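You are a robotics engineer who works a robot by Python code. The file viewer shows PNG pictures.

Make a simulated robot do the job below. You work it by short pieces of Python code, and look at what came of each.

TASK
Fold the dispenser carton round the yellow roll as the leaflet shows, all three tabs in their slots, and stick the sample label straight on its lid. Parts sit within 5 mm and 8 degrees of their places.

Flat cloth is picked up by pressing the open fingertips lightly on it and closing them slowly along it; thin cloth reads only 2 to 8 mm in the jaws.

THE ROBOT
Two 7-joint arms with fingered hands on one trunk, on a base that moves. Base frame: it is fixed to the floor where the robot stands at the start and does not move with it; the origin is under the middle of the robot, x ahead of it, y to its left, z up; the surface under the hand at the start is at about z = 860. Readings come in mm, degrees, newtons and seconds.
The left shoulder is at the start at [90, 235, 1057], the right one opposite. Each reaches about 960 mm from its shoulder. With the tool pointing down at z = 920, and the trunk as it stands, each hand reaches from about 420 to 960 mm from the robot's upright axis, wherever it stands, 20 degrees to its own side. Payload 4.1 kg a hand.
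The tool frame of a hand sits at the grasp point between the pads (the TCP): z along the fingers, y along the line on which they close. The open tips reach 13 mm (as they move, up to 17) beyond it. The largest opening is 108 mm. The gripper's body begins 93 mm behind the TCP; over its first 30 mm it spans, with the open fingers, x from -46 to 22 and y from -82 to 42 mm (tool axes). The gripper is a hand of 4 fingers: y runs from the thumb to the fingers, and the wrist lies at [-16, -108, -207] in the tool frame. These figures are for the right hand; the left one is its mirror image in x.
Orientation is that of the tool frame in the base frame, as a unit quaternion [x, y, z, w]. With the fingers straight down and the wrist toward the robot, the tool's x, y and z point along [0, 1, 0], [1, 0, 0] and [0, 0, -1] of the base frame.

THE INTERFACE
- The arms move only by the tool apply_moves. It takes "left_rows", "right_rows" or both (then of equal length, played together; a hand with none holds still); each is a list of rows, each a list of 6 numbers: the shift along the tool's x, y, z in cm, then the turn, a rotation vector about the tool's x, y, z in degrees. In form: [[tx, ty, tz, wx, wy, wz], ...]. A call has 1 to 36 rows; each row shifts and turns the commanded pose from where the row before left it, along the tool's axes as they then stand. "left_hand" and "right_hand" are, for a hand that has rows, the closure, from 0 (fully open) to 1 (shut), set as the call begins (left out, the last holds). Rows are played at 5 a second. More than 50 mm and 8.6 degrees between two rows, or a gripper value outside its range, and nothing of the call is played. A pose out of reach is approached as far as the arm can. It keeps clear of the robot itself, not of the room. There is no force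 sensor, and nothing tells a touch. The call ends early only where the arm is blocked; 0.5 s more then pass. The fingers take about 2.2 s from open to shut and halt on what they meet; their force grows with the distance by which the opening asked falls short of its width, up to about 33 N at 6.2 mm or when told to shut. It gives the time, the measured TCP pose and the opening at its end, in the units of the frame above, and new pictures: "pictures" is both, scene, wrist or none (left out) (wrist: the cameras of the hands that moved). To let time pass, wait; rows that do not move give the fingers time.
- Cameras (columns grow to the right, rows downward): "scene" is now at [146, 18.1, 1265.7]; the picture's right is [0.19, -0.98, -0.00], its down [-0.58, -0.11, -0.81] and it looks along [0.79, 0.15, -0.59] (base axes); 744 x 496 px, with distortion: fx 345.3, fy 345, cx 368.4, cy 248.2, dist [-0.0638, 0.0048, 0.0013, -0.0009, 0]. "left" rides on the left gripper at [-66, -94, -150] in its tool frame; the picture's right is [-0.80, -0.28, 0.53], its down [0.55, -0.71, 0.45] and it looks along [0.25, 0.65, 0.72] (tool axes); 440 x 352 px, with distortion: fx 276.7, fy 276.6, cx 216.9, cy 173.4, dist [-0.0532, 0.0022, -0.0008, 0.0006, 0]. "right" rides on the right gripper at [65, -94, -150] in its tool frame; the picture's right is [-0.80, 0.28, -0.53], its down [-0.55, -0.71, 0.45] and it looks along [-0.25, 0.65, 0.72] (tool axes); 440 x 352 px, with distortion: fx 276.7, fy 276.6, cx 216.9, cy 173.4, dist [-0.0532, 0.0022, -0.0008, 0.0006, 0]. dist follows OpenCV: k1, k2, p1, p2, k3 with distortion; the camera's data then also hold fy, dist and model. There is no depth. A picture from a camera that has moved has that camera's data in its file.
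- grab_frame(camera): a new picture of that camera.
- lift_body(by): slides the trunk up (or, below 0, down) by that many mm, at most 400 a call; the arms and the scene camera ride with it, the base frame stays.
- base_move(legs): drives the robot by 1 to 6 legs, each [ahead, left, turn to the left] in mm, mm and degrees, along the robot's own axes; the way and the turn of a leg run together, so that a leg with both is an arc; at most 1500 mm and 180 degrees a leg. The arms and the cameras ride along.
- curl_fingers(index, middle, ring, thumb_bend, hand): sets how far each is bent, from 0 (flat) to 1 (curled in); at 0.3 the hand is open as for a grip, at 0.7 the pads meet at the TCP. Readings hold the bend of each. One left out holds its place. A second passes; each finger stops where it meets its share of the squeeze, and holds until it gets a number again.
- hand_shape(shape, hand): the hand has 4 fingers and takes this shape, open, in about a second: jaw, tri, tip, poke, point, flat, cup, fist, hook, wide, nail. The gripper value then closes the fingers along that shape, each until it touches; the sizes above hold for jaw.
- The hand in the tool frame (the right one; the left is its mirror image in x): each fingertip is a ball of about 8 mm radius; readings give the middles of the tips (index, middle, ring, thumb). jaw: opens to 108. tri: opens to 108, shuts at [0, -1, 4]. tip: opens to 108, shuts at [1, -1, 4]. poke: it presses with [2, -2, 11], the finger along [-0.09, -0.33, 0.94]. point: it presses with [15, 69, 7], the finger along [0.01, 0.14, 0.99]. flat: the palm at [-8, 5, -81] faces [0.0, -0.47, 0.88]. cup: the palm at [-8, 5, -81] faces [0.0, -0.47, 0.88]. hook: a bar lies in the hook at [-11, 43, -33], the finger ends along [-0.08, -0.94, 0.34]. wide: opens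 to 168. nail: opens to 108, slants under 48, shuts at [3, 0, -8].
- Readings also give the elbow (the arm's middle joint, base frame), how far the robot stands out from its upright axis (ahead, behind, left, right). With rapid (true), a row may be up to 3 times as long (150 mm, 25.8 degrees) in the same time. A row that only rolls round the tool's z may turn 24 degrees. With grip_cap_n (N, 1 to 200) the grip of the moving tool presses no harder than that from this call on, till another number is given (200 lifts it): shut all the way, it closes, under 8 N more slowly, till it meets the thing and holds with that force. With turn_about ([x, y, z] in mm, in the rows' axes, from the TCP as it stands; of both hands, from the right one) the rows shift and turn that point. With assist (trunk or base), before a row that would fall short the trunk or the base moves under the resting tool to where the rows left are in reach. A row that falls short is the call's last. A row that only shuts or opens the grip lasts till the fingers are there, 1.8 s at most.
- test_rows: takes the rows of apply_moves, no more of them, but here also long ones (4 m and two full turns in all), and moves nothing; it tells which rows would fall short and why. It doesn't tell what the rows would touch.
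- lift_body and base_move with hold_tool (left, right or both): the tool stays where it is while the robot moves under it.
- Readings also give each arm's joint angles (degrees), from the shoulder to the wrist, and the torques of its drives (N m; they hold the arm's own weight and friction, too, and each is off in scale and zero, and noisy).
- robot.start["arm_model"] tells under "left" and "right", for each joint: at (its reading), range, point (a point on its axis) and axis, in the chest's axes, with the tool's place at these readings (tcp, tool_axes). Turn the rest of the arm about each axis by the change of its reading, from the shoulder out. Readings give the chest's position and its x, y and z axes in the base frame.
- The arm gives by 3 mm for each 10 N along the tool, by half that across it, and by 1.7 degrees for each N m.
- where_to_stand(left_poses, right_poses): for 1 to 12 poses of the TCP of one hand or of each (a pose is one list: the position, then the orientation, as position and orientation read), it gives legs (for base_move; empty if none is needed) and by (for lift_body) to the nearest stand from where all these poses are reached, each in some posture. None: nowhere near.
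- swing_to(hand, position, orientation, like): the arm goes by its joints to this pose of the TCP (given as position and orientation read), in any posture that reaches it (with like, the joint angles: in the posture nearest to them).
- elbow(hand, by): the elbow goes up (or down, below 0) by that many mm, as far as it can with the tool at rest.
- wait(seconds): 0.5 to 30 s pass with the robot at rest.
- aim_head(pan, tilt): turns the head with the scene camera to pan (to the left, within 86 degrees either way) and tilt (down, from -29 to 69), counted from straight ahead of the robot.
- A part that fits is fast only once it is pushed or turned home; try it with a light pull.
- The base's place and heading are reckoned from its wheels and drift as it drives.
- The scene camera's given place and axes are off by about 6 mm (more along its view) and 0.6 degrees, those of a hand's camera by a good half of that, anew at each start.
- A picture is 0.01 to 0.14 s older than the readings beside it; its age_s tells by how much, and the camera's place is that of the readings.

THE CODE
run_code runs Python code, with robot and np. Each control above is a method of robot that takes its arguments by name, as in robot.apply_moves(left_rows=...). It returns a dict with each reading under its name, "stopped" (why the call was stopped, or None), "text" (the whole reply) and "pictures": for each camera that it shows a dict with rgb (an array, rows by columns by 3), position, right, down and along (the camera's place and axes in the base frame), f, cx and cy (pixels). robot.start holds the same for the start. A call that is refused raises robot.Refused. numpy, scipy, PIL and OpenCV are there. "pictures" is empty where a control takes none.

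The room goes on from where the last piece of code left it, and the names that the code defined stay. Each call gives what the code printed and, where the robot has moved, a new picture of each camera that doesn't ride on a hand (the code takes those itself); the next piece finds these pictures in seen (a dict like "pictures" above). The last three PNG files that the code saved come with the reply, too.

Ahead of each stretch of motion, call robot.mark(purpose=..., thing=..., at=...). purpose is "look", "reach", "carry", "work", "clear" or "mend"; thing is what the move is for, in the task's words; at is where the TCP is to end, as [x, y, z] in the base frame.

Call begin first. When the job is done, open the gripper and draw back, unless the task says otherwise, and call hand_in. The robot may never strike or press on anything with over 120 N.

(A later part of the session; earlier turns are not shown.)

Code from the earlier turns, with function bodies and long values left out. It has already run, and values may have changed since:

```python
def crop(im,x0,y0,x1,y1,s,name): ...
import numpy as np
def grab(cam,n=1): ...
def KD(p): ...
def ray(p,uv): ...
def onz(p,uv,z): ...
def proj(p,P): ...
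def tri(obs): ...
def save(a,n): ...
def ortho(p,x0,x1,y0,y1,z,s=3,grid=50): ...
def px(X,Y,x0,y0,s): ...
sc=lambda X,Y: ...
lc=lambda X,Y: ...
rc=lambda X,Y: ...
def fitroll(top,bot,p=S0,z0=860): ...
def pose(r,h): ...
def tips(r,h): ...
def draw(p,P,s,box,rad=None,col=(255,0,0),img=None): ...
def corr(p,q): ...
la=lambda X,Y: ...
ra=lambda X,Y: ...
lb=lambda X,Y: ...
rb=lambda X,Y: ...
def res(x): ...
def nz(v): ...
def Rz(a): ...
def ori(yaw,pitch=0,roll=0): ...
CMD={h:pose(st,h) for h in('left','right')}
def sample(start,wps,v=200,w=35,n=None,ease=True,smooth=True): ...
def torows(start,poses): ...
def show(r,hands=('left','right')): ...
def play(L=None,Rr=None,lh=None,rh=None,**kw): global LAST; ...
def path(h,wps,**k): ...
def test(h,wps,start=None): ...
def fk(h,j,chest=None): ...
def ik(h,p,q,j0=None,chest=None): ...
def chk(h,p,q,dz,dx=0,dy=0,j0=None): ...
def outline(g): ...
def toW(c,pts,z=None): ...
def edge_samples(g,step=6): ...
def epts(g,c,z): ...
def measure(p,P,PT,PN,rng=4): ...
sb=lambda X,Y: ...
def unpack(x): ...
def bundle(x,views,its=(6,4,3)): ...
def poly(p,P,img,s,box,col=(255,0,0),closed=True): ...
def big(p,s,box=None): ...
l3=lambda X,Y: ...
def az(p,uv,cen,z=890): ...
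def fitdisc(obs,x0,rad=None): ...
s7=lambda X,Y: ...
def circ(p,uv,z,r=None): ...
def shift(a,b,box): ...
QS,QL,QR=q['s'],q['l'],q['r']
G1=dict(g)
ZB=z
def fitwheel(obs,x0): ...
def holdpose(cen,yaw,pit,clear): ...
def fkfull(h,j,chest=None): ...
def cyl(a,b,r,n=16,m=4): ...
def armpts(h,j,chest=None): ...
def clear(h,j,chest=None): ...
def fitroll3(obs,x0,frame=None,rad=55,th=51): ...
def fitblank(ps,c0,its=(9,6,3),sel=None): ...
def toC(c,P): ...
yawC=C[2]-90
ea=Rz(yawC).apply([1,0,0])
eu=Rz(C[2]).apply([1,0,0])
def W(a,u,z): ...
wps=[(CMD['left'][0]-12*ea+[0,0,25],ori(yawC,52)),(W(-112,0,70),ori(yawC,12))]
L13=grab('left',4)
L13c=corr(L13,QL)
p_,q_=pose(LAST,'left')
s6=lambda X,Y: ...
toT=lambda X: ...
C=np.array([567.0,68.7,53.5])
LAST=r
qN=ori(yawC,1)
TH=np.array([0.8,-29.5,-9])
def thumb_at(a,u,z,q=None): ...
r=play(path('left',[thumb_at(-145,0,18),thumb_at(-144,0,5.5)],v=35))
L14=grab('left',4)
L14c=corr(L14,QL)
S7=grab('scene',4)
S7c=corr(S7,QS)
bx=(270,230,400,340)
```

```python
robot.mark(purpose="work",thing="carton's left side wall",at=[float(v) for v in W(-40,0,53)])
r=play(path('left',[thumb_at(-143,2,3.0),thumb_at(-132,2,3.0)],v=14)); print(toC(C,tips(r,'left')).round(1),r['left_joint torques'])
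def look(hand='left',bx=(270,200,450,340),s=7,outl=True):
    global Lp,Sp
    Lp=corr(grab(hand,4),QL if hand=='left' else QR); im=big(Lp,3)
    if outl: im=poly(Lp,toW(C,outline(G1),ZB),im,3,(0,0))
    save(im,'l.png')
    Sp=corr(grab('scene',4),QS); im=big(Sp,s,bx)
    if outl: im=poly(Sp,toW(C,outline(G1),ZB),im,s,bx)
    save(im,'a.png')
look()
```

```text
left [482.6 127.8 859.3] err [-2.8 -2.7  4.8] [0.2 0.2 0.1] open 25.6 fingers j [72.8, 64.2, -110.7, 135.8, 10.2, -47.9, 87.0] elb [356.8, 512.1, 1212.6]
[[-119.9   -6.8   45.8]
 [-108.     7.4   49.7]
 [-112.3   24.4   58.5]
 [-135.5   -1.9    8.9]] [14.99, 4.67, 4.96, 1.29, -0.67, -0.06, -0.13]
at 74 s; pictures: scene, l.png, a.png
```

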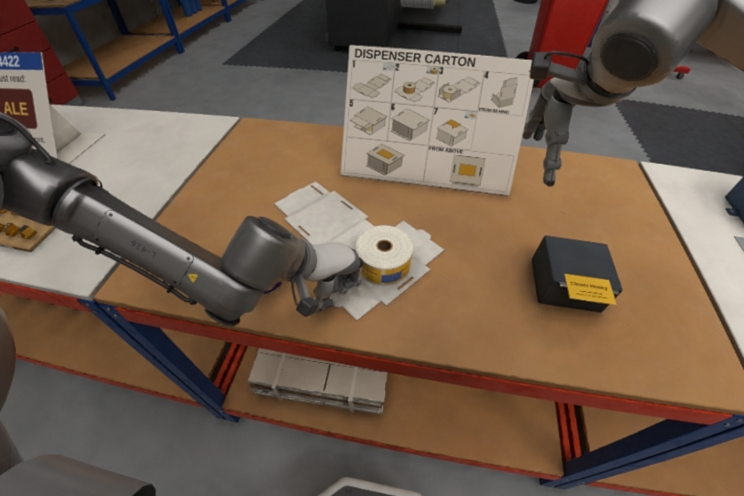

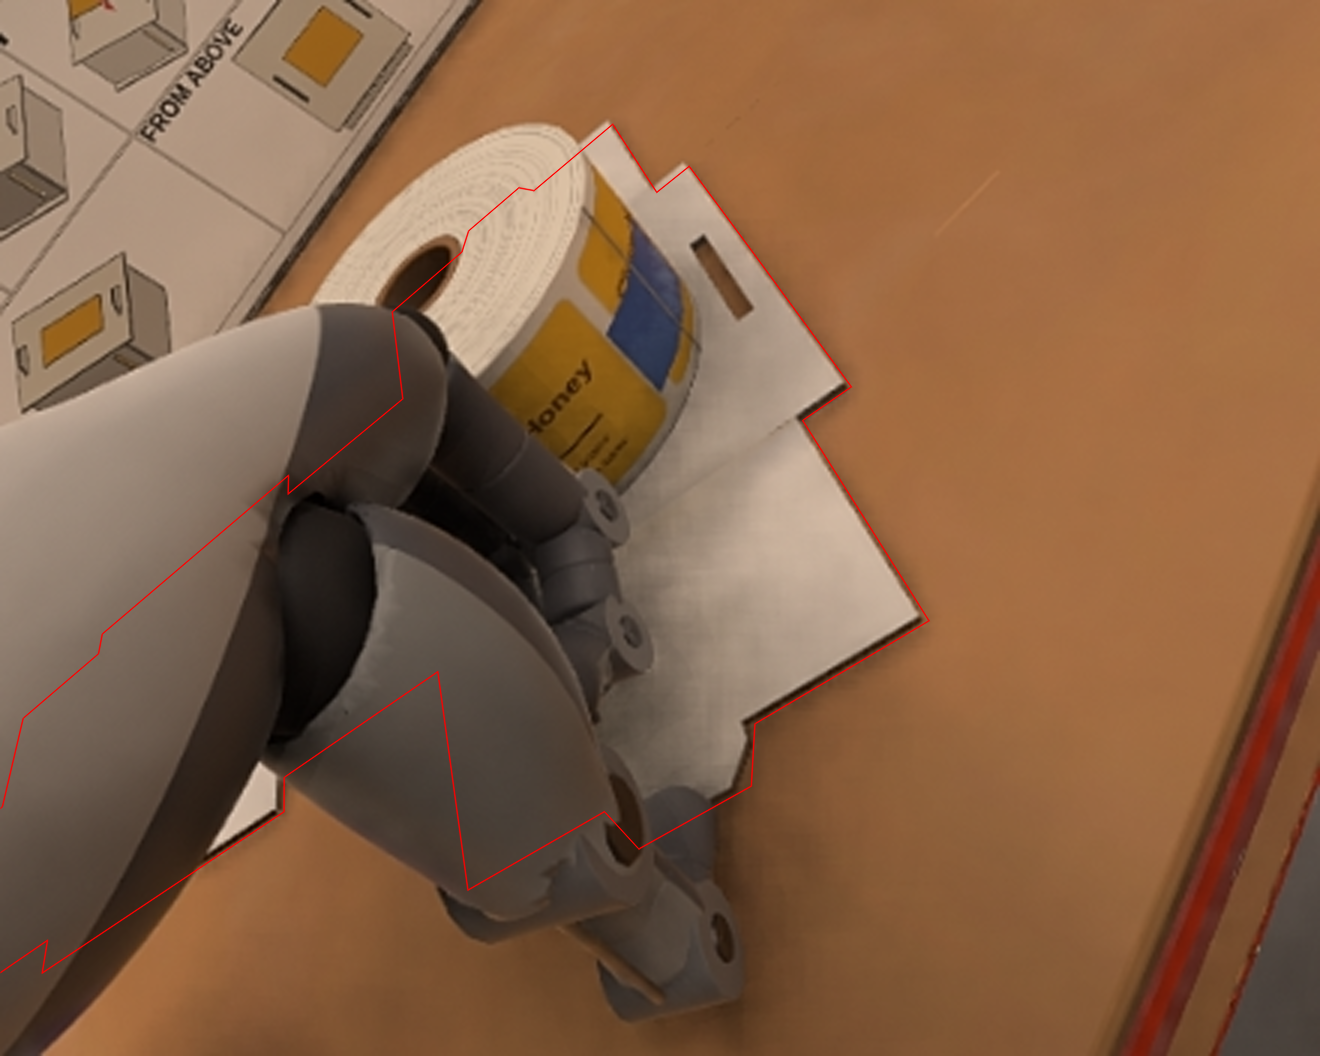

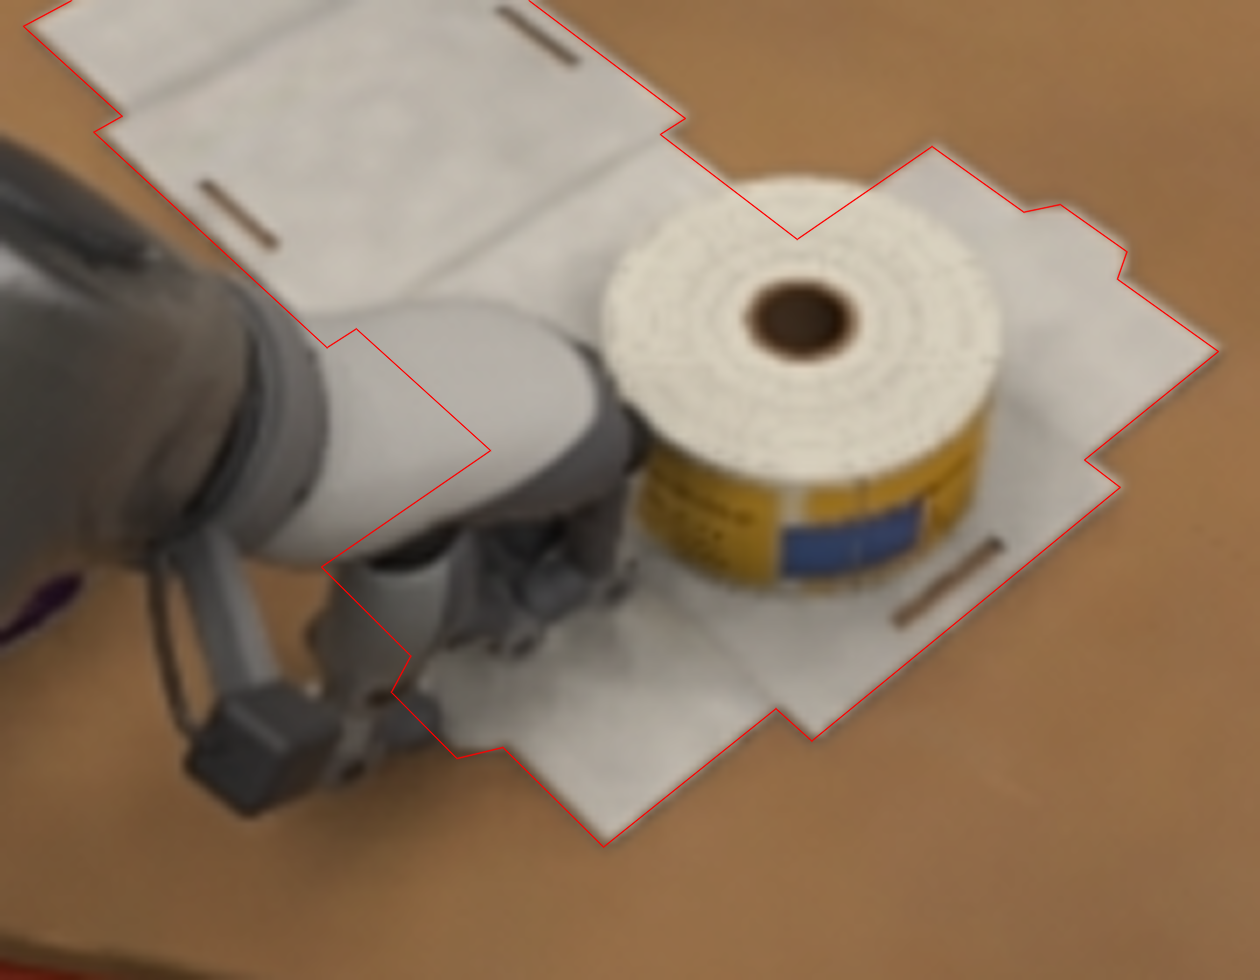

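```python
fitblank([Lp],C,its=(4,3));fitblank([Sp],C,its=(4,3))
r=play(path('left',[thumb_at(-129,2,4.0),thumb_at(-127,2,9),thumb_at(-123,2,17)],v=12)); print(toC(C,tips(r,'left')).round(1),r['left_joint torques'])
look()
fitblank([Lp],C,its=(6,3));fitblank([Sp],C,its=(6,3))
```

```text
blank [569.   68.1  53.4] 51 0.22
blank [568.2  67.6  53.5] 141 0.06
left [492.  123.8 870. ] err [-0.7 -1.4  1.5] [-0.1 -0.1  0.1] open 31.9 fingers j [74.2, 64.1, -109.9, 135.9, 12.0, -47.9, 86.7] elb [357.9, 507.0, 1217.6]
[[-107.3   -4.8   62.1]
 [ -98.5    9.9   60.3]
 [-102.8   26.9   69.1]
 [-123.6    0.8   19.3]] [17.89, 6.27, 7.2, 2.75, -1.21, -0.2, -0.11]
blank [575.1  62.3  52.8] 53 0.12
blank [575.3  63.2  53. ] 137 0.08
at 76 s; pictures: scene, l.png, a.png
```

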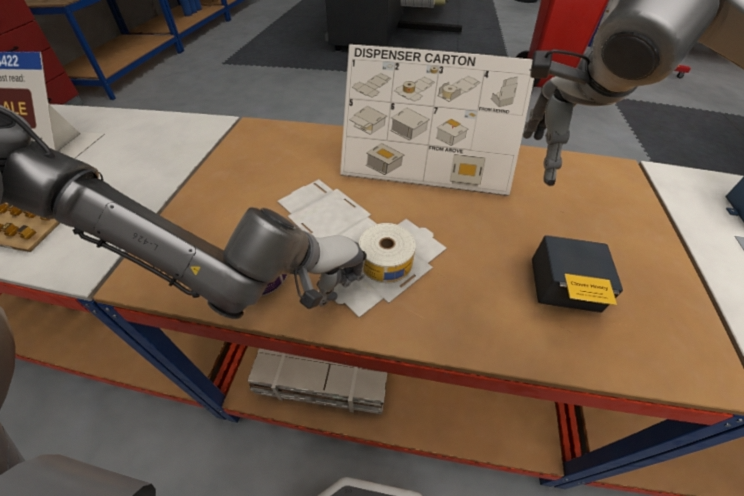

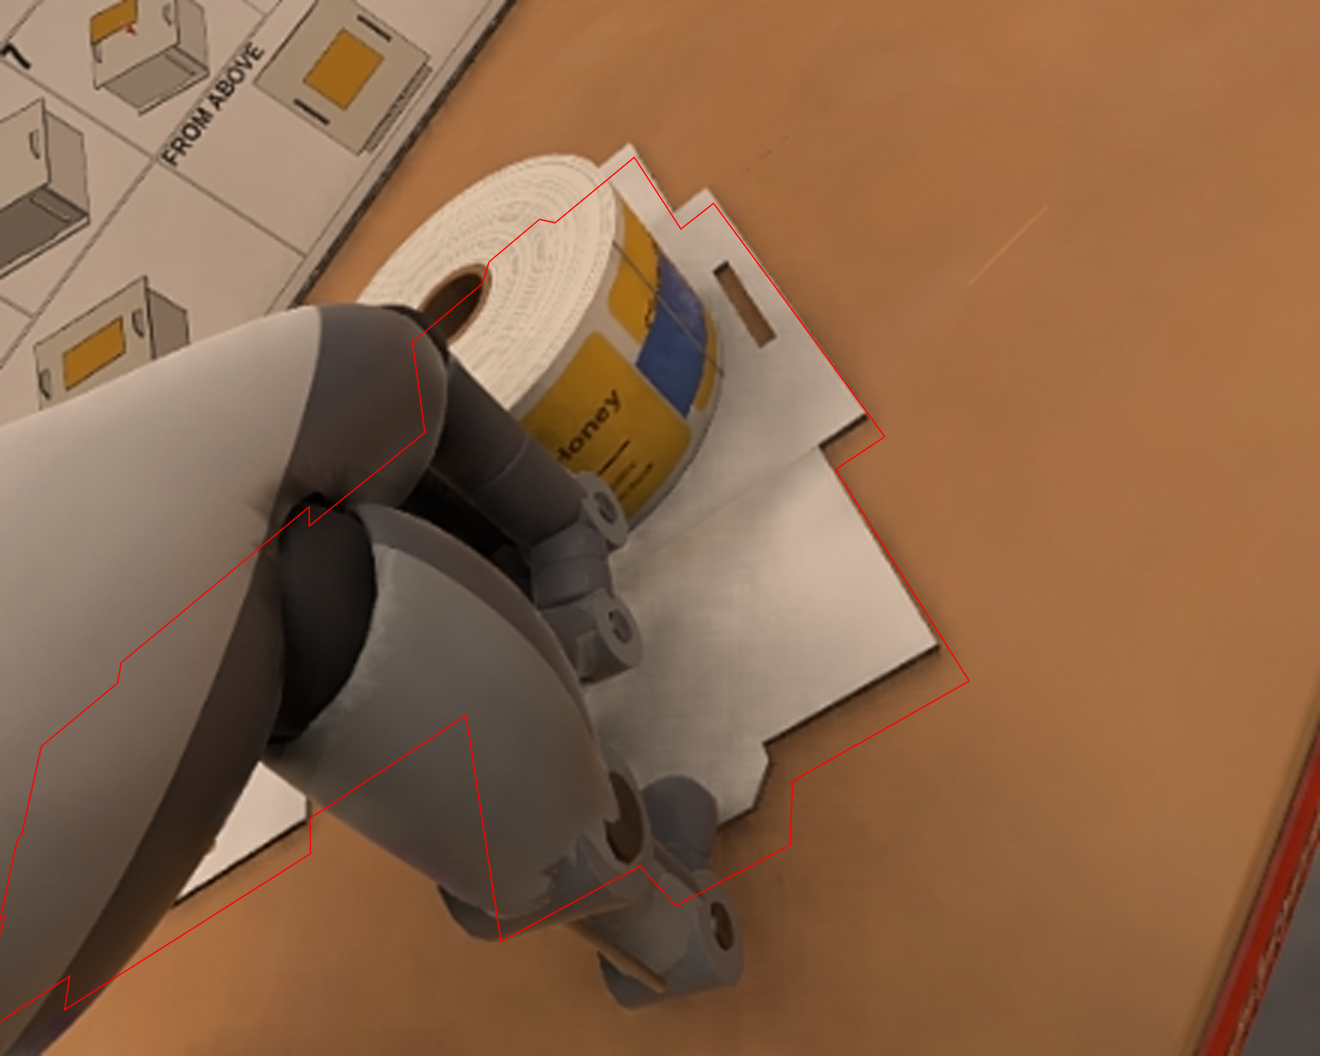

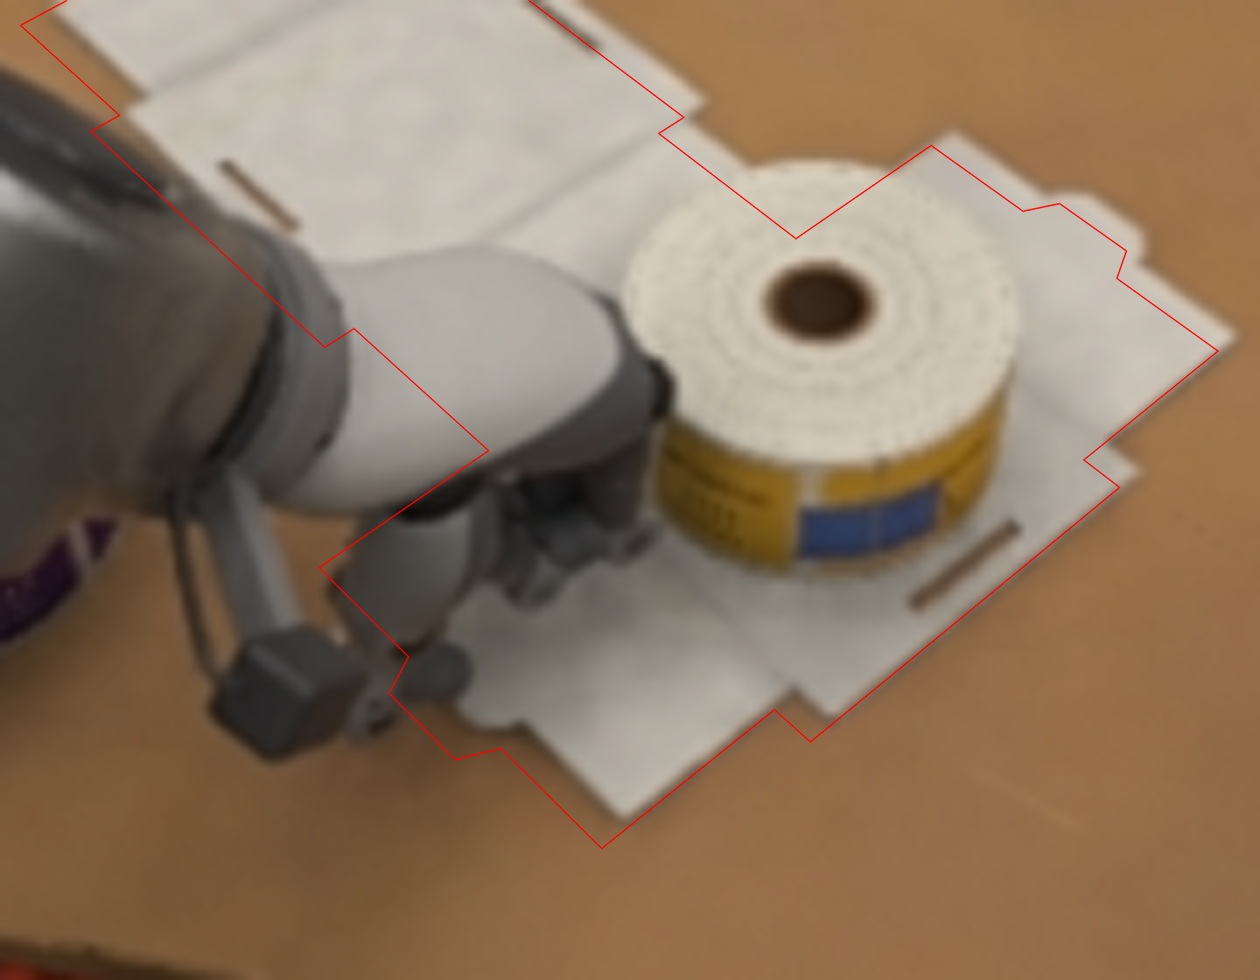

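```python
def setC(c):
    global C,yawC,ea,eu
    C=np.array(c,float); yawC=C[2]-90; ea=Rz(yawC).apply([1,0,0]); eu=Rz(C[2]).apply([1,0,0])
setC([575.2,62.8,52.9])
CMD['right']=pose(LAST,'right')
qR=ori(C[2],-1); qN=ori(yawC,0)
test('right',[(W(90,-10,90),qR),(W(86,0,10),qR)])
robot.mark(purpose="reach",thing="carton blank (hold it down)",at=[float(v) for v in W(86,0,12)])
Rr=path('right',[(W(95,-15,95),ori(C[2]-8,-1)),(W(86,0,24),qR)],v=170)
L=path('left',[thumb_at(-146,2,19),thumb_at(-146,2,12)],n=len(Rr))
r=play(L,Rr,rh=1-82/108); print(toC(C,tips(r,'right')).round(1))
r=play(path('left',[thumb_at(-145,2,3.5)],n=3),path('right',[(W(86,0,9),qR)],n=3)); print(toC(C,tips(r,'right')).round(1),toC(C,tips(r,'left'))[3].round(1))
look('right',bx=(270,180,470,340),s=6)
```

```text
right hand would fall short: row 1 (row 1: joint 7 at its end (1 is at the shoulder); short by 4.0 mm and 1.0 degrees; another posture of the arm reaches the last pose; with assist the robot looks for a place from which the rows are in reach)
right fingertips at the last pose, as now bent (base frame): [[672.0, 65.0, 866.0], [688.0, 54.0, 866.0], [703.0, 44.0, 870.0], [612.0, -42.0, 870.0]]
left [481.1 131.9 863.6] err [-1.9 -2.1  0.6] [-0.3 -0.3  0.2] open 31.9 fingers j [73.8, 65.6, -110.5, 137.4, 11.8, -47.8, 85.7] elb [350.6, 514.7, 1211.0]
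right [643.8  10.2 883.8] err [ 0.  -0.7 -0.2] [-0.2 -0.  -0.1] open 81.9 jaw j [84.7, 40.1, -94.3, 82.6, -90.9, 32.5, -171.1] elb [455.4, -360.6, 1219.9]
[[ 77.4  47.5  18.3]
 [ 95.8  48.1  19. ]
 [114.7  48.4  22.9]
 [ 90.9 -49.8  22.5]]
left [480.4 132.9 857.8] err [-3.4 -0.5  3.3] [-0.1 -0.2  0.2] open 31.3 fingers j [73.2, 65.2, -110.4, 136.4, 11.8, -47.3, 85.5] elb [352.5, 514.9, 1210.3]
right [643.9  11.  875.5] err [0.1 0.1 6.5] [ 0.6 -0.9 -0.1] open 81.2 jaw j [83.6, 39.7, -94.5, 82.3, -92.4, 30.8, -170.6] elb [457.2, -358.4, 1214.1]
[[ 77.   48.3  10.9]
 [ 95.9  48.1  12.3]
 [114.3  49.1  15.7]
 [ 91.9 -48.8  13.4]] [-148.1   -0.6    8.6]
at 81 s; pictures: scene, l.png, a.png
```

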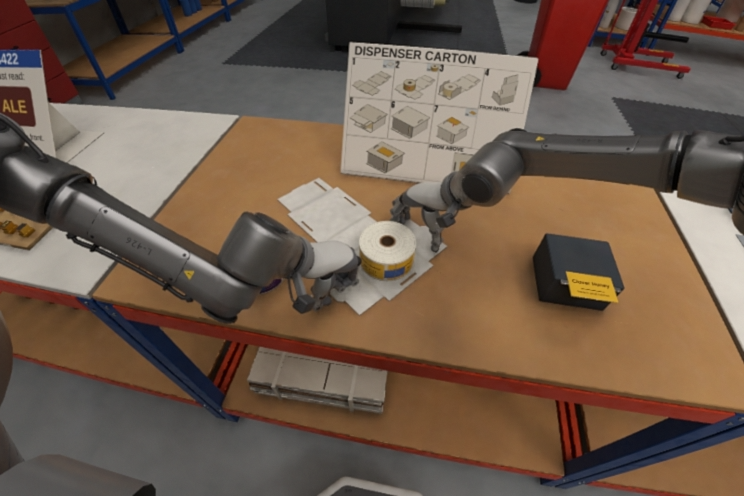

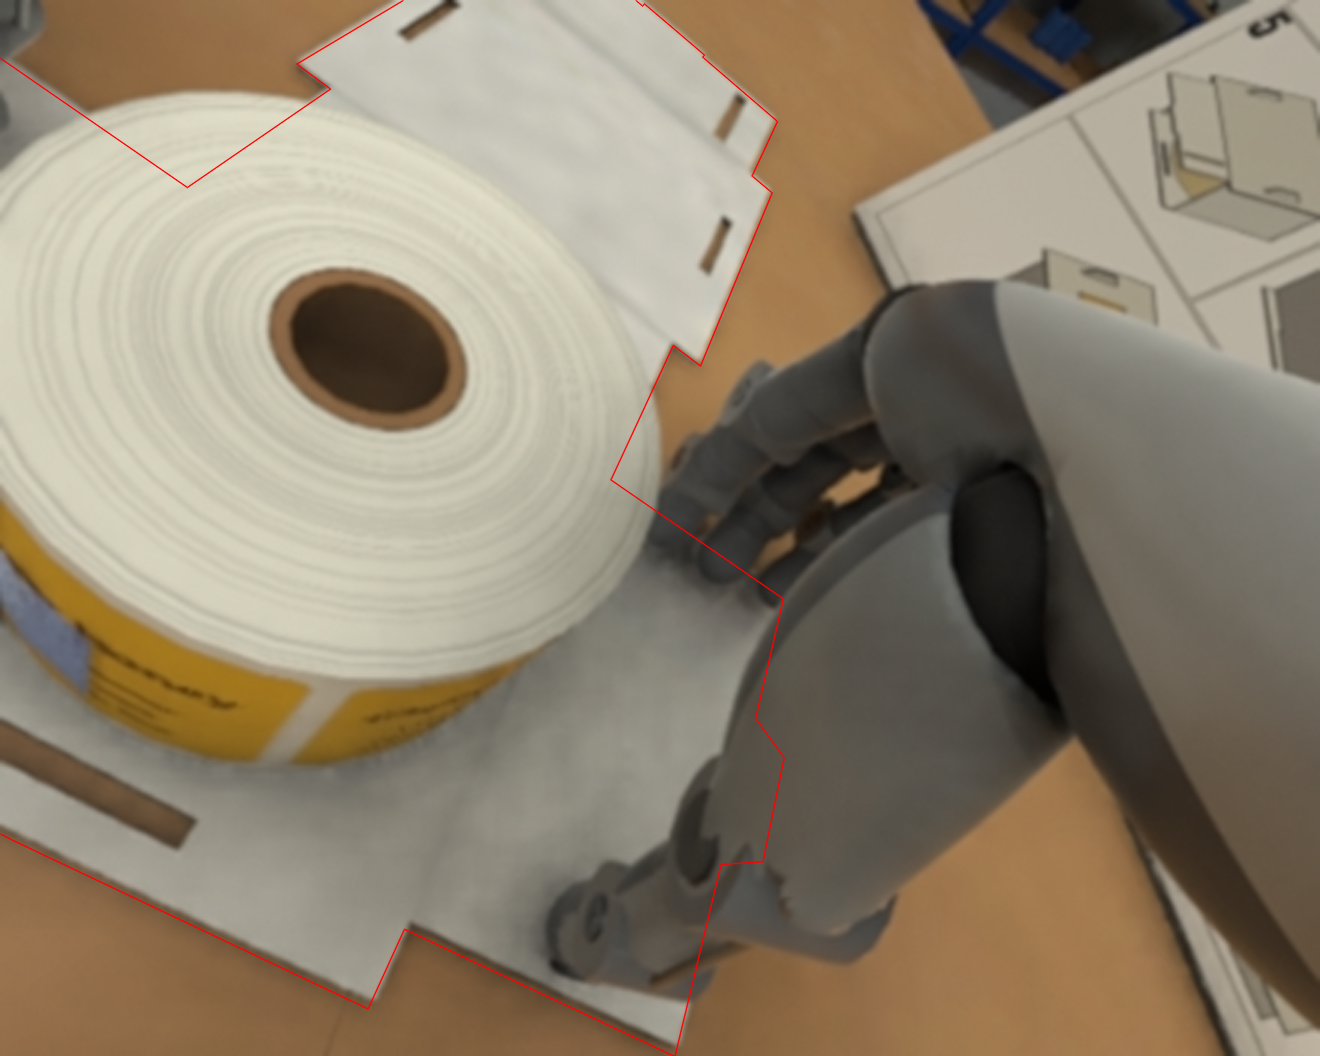

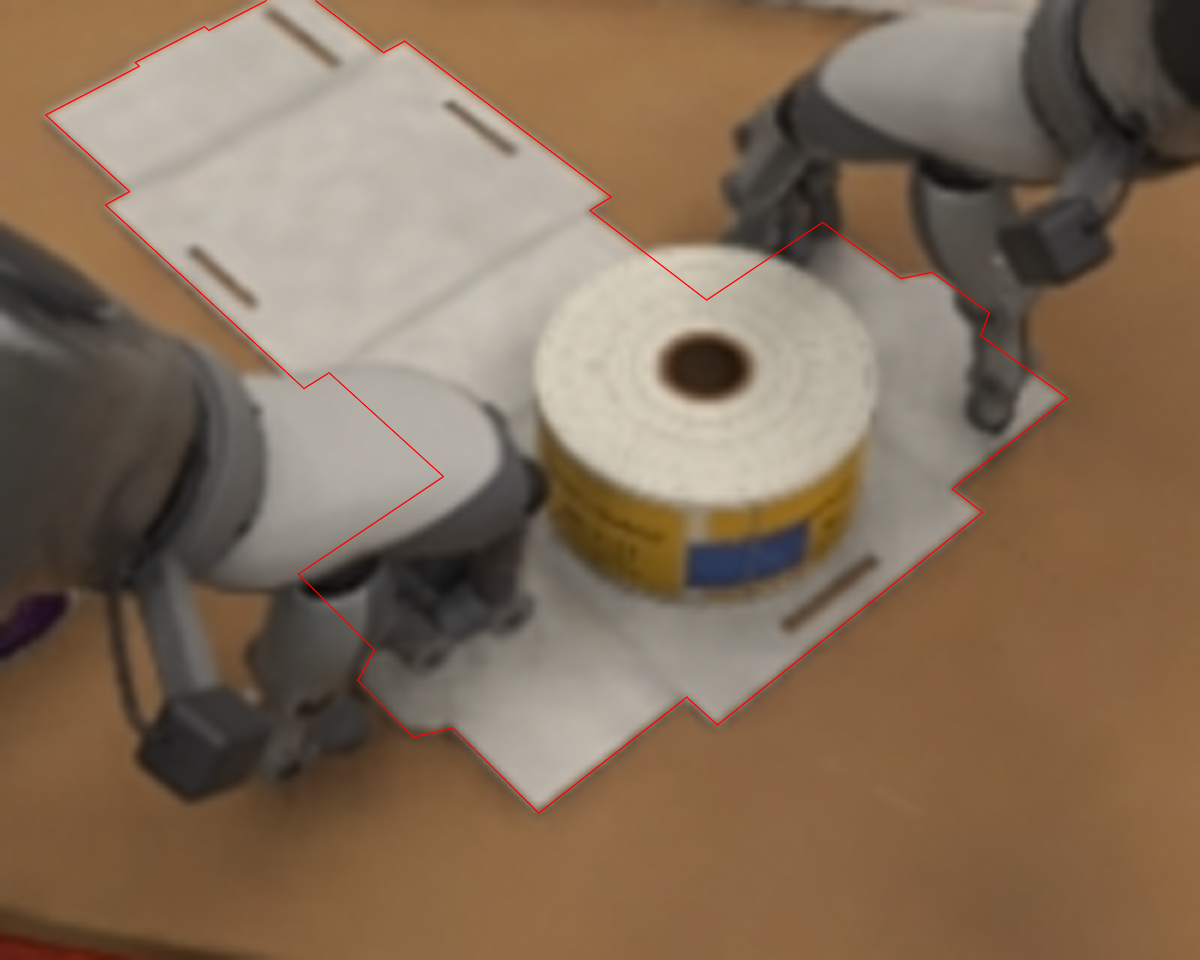

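```python
robot.mark(purpose="work",thing="carton's left side wall",at=[float(v) for v in W(-40,0,53)])
qN=ori(yawC,-3)
r=play(path('left',[thumb_at(-137,2,4.5),thumb_at(-127,2,4.5)],v=13)); print(toC(C,tips(r,'left'))[3].round(1),r['left_fingertips'][3],r['left_joint torques'])
look(bx=(270,200,450,340))
fitblank([Lp],C,its=(6,3));fitblank([Sp],C,its=(6,3))
save(big(Lp,9,(190,170,330,345)),'z.png')
```

```text
left [493.7 122.  856. ] err [-4.1 -0.9  2. ] [-0.1  0.1  0.2] open 34.3 fingers j [77.3, 61.9, -111.0, 134.0, 19.9, -46.9, 83.6] elb [373.4, 492.5, 1220.3]
[-136.3   -0.3    8.1] [1.8, -36.2, -10.2] [18.11, 5.41, 7.43, -1.15, -1.58, -0.9, -0.25]
blank [575.1  63.6  52.8] 38 0.06
blank [575.3  63.1  52.9] 99 0.07
at 83 s; pictures: scene, l.png, a.png, z.png
```

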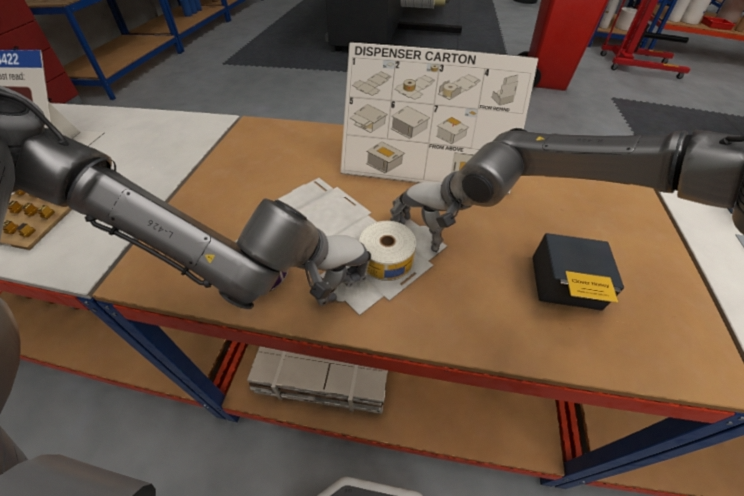

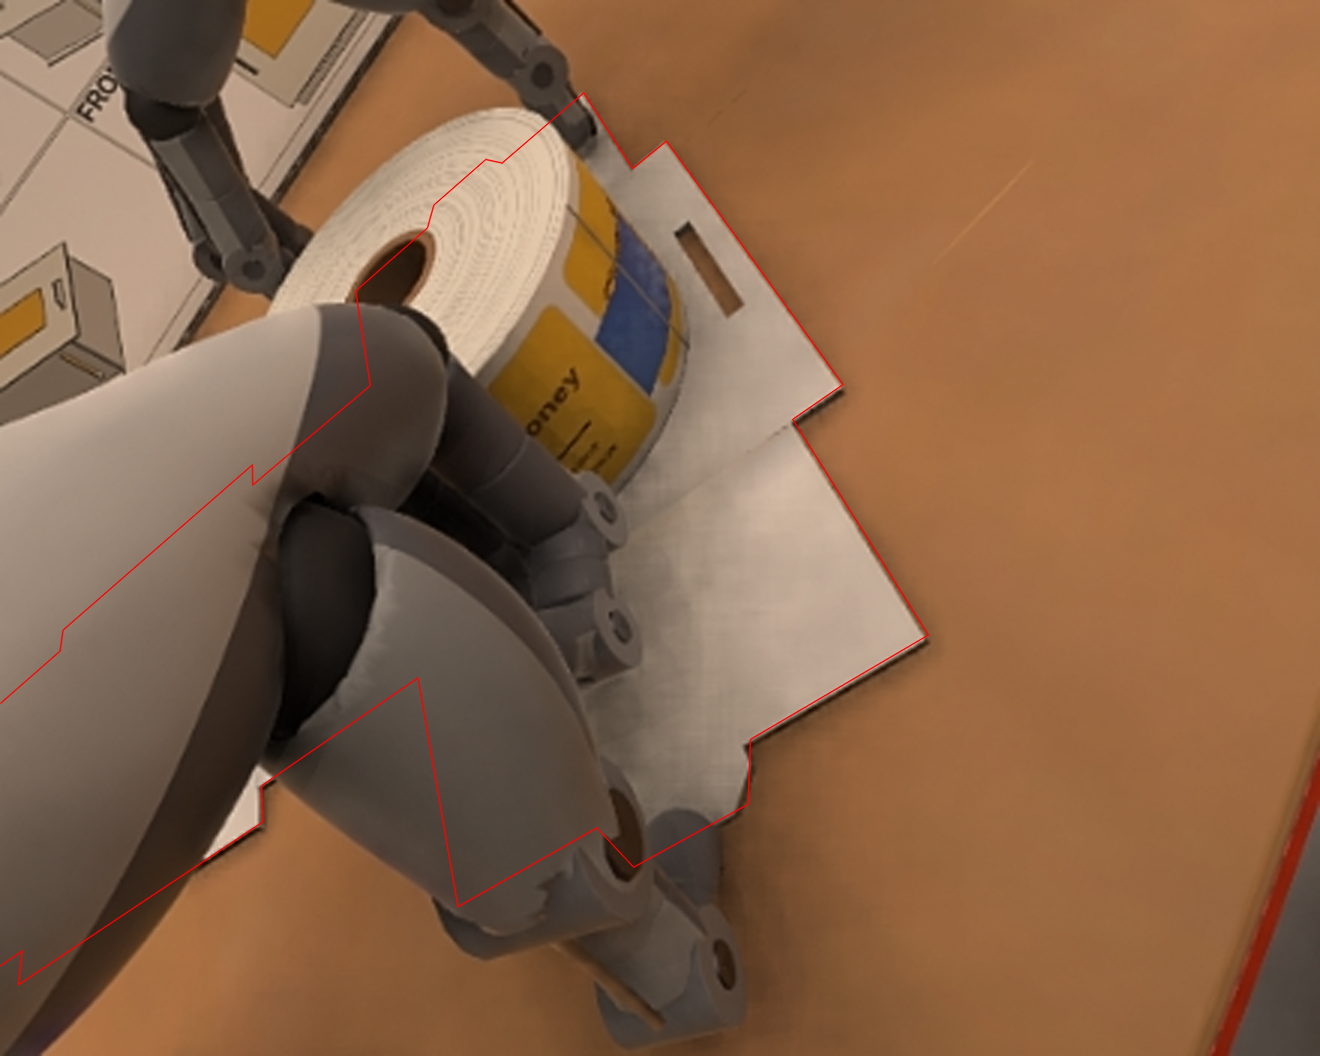

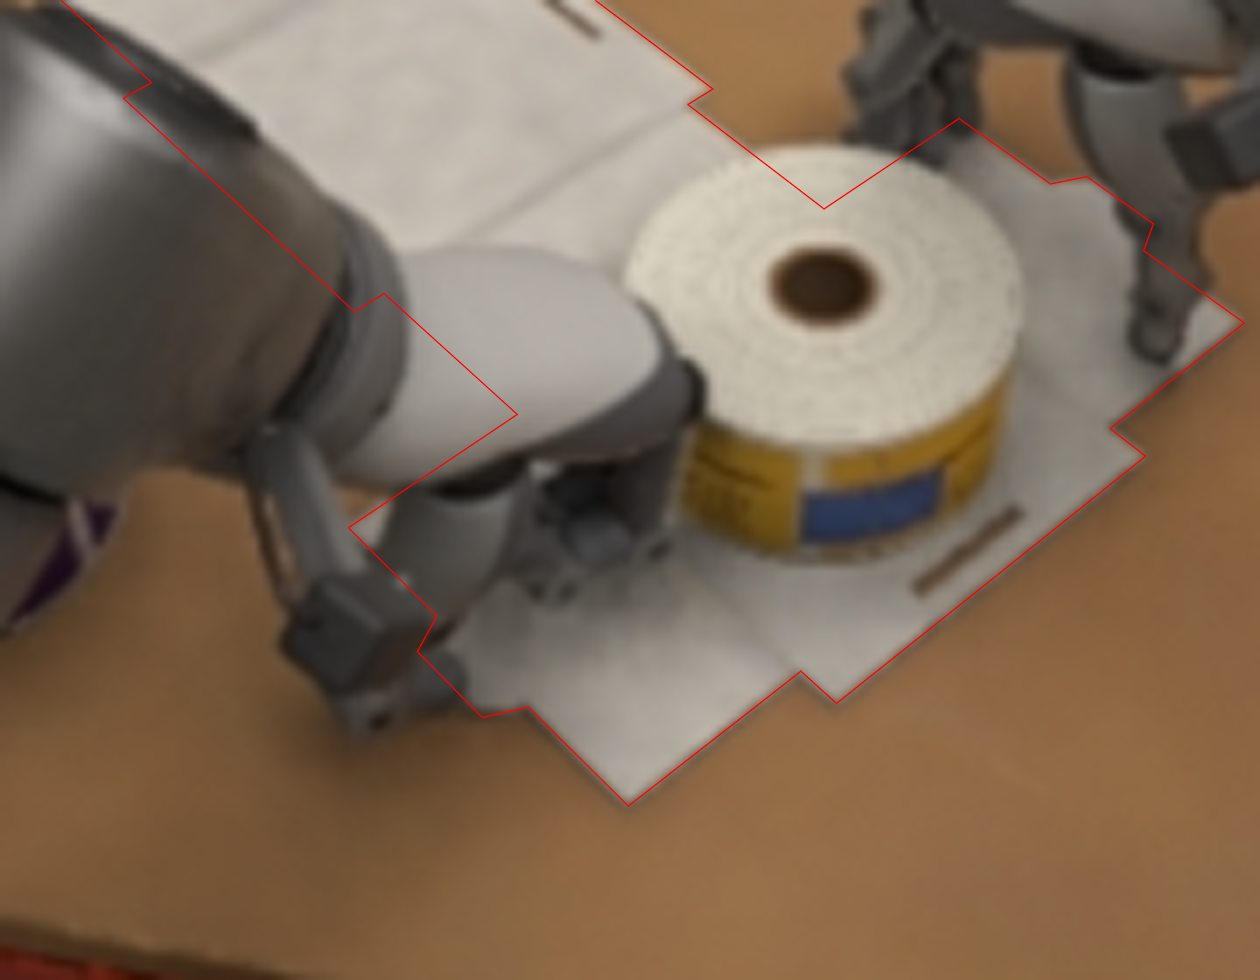

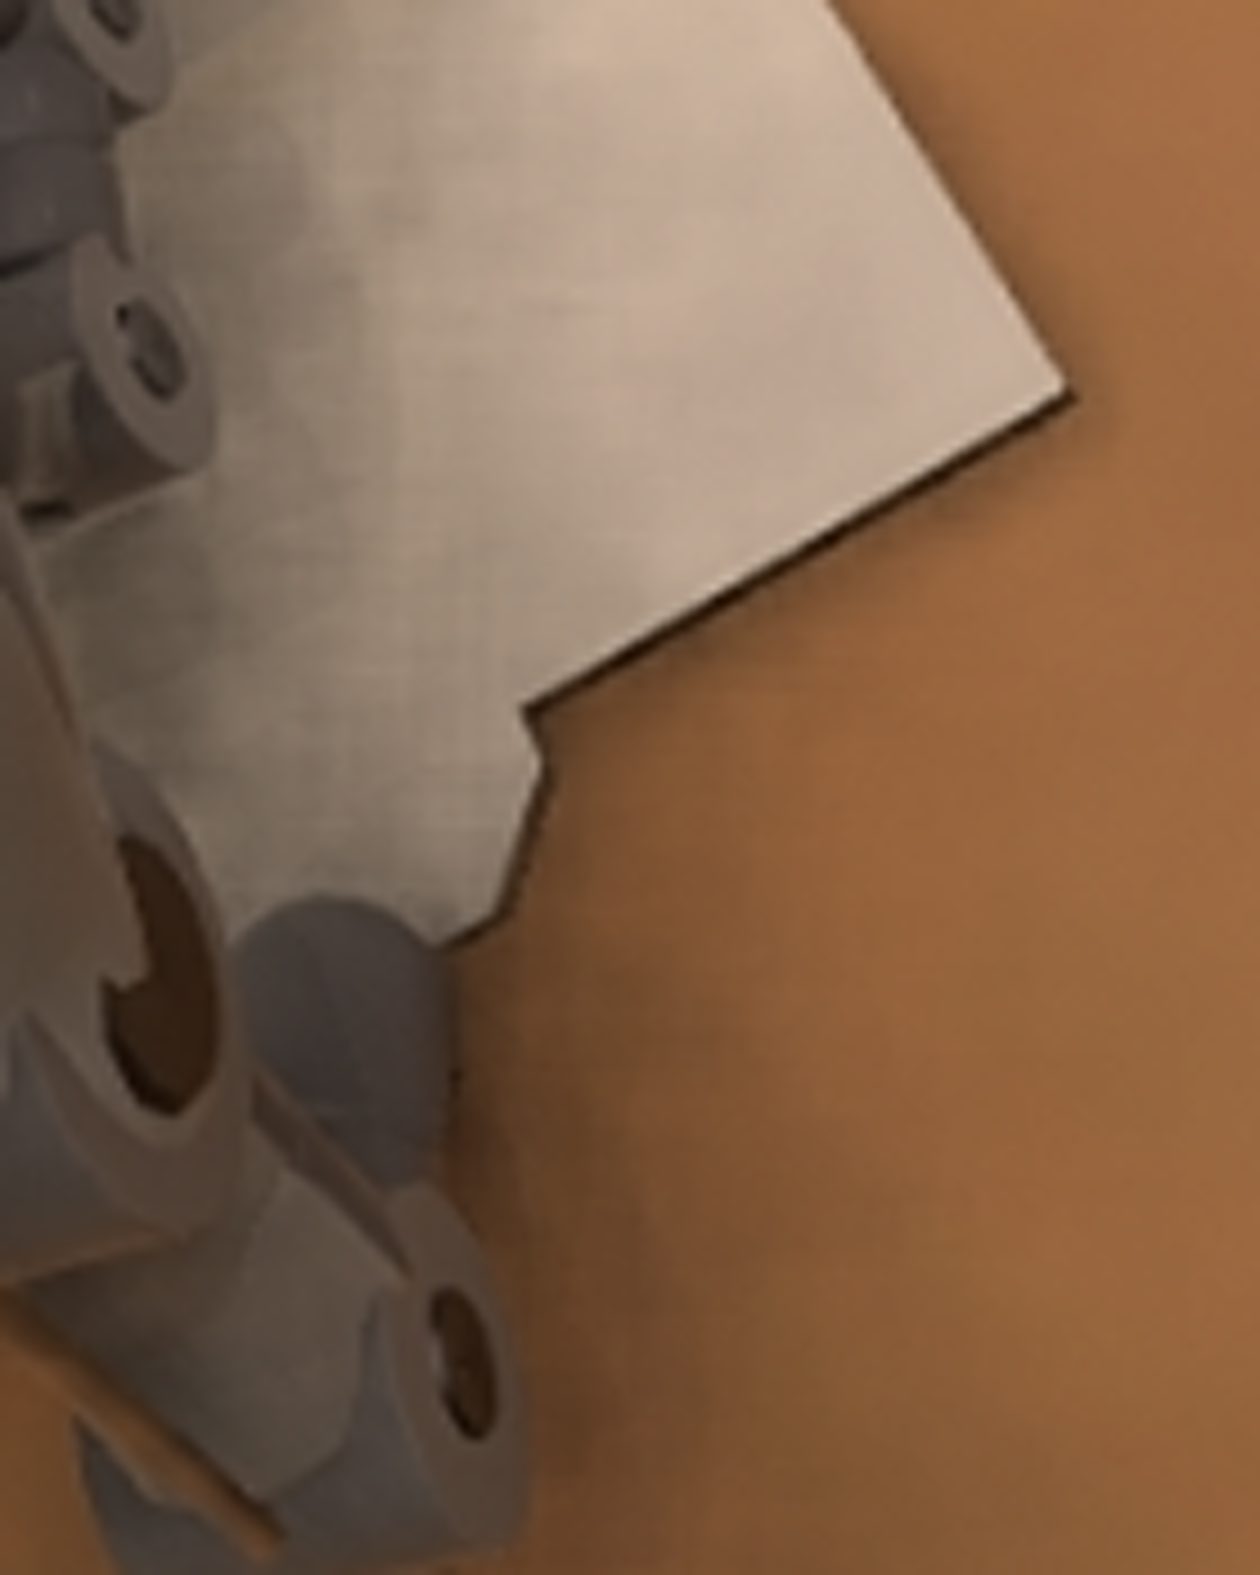

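```python
def arcL(th,rad,z0): 
    t=np.radians(th); return thumb_at(-61-rad*np.cos(t),2,z0+rad*np.sin(t))
r=play(path('left',[arcL(3,66,5.5),arcL(7,66,6),arcL(13,66,6)],v=14)); print(toC(C,tips(r,'left'))[3].round(1),r['left_fingertips'][3],r['left_joint torques'])
look(bx=(270,200,450,340))
save(big(Lp,9,(190,170,330,345)),'z.png')
```

```text
left [495.6 120.8 870.6] err [-3.5 -1.1  0.3] [-0.1 -0.1  0.1] open 35.7 fingers j [78.7, 62.8, -110.5, 135.2, 21.5, -47.1, 83.1] elb [370.5, 493.1, 1224.8]
[-133.6    0.2   21.6] [2.0, -35.6, -9.3] [20.56, 6.05, 8.95, 1.08, -1.73, -0.25, -0.12]
at 84 s; pictures: scene, l.png, a.png, z.png
```

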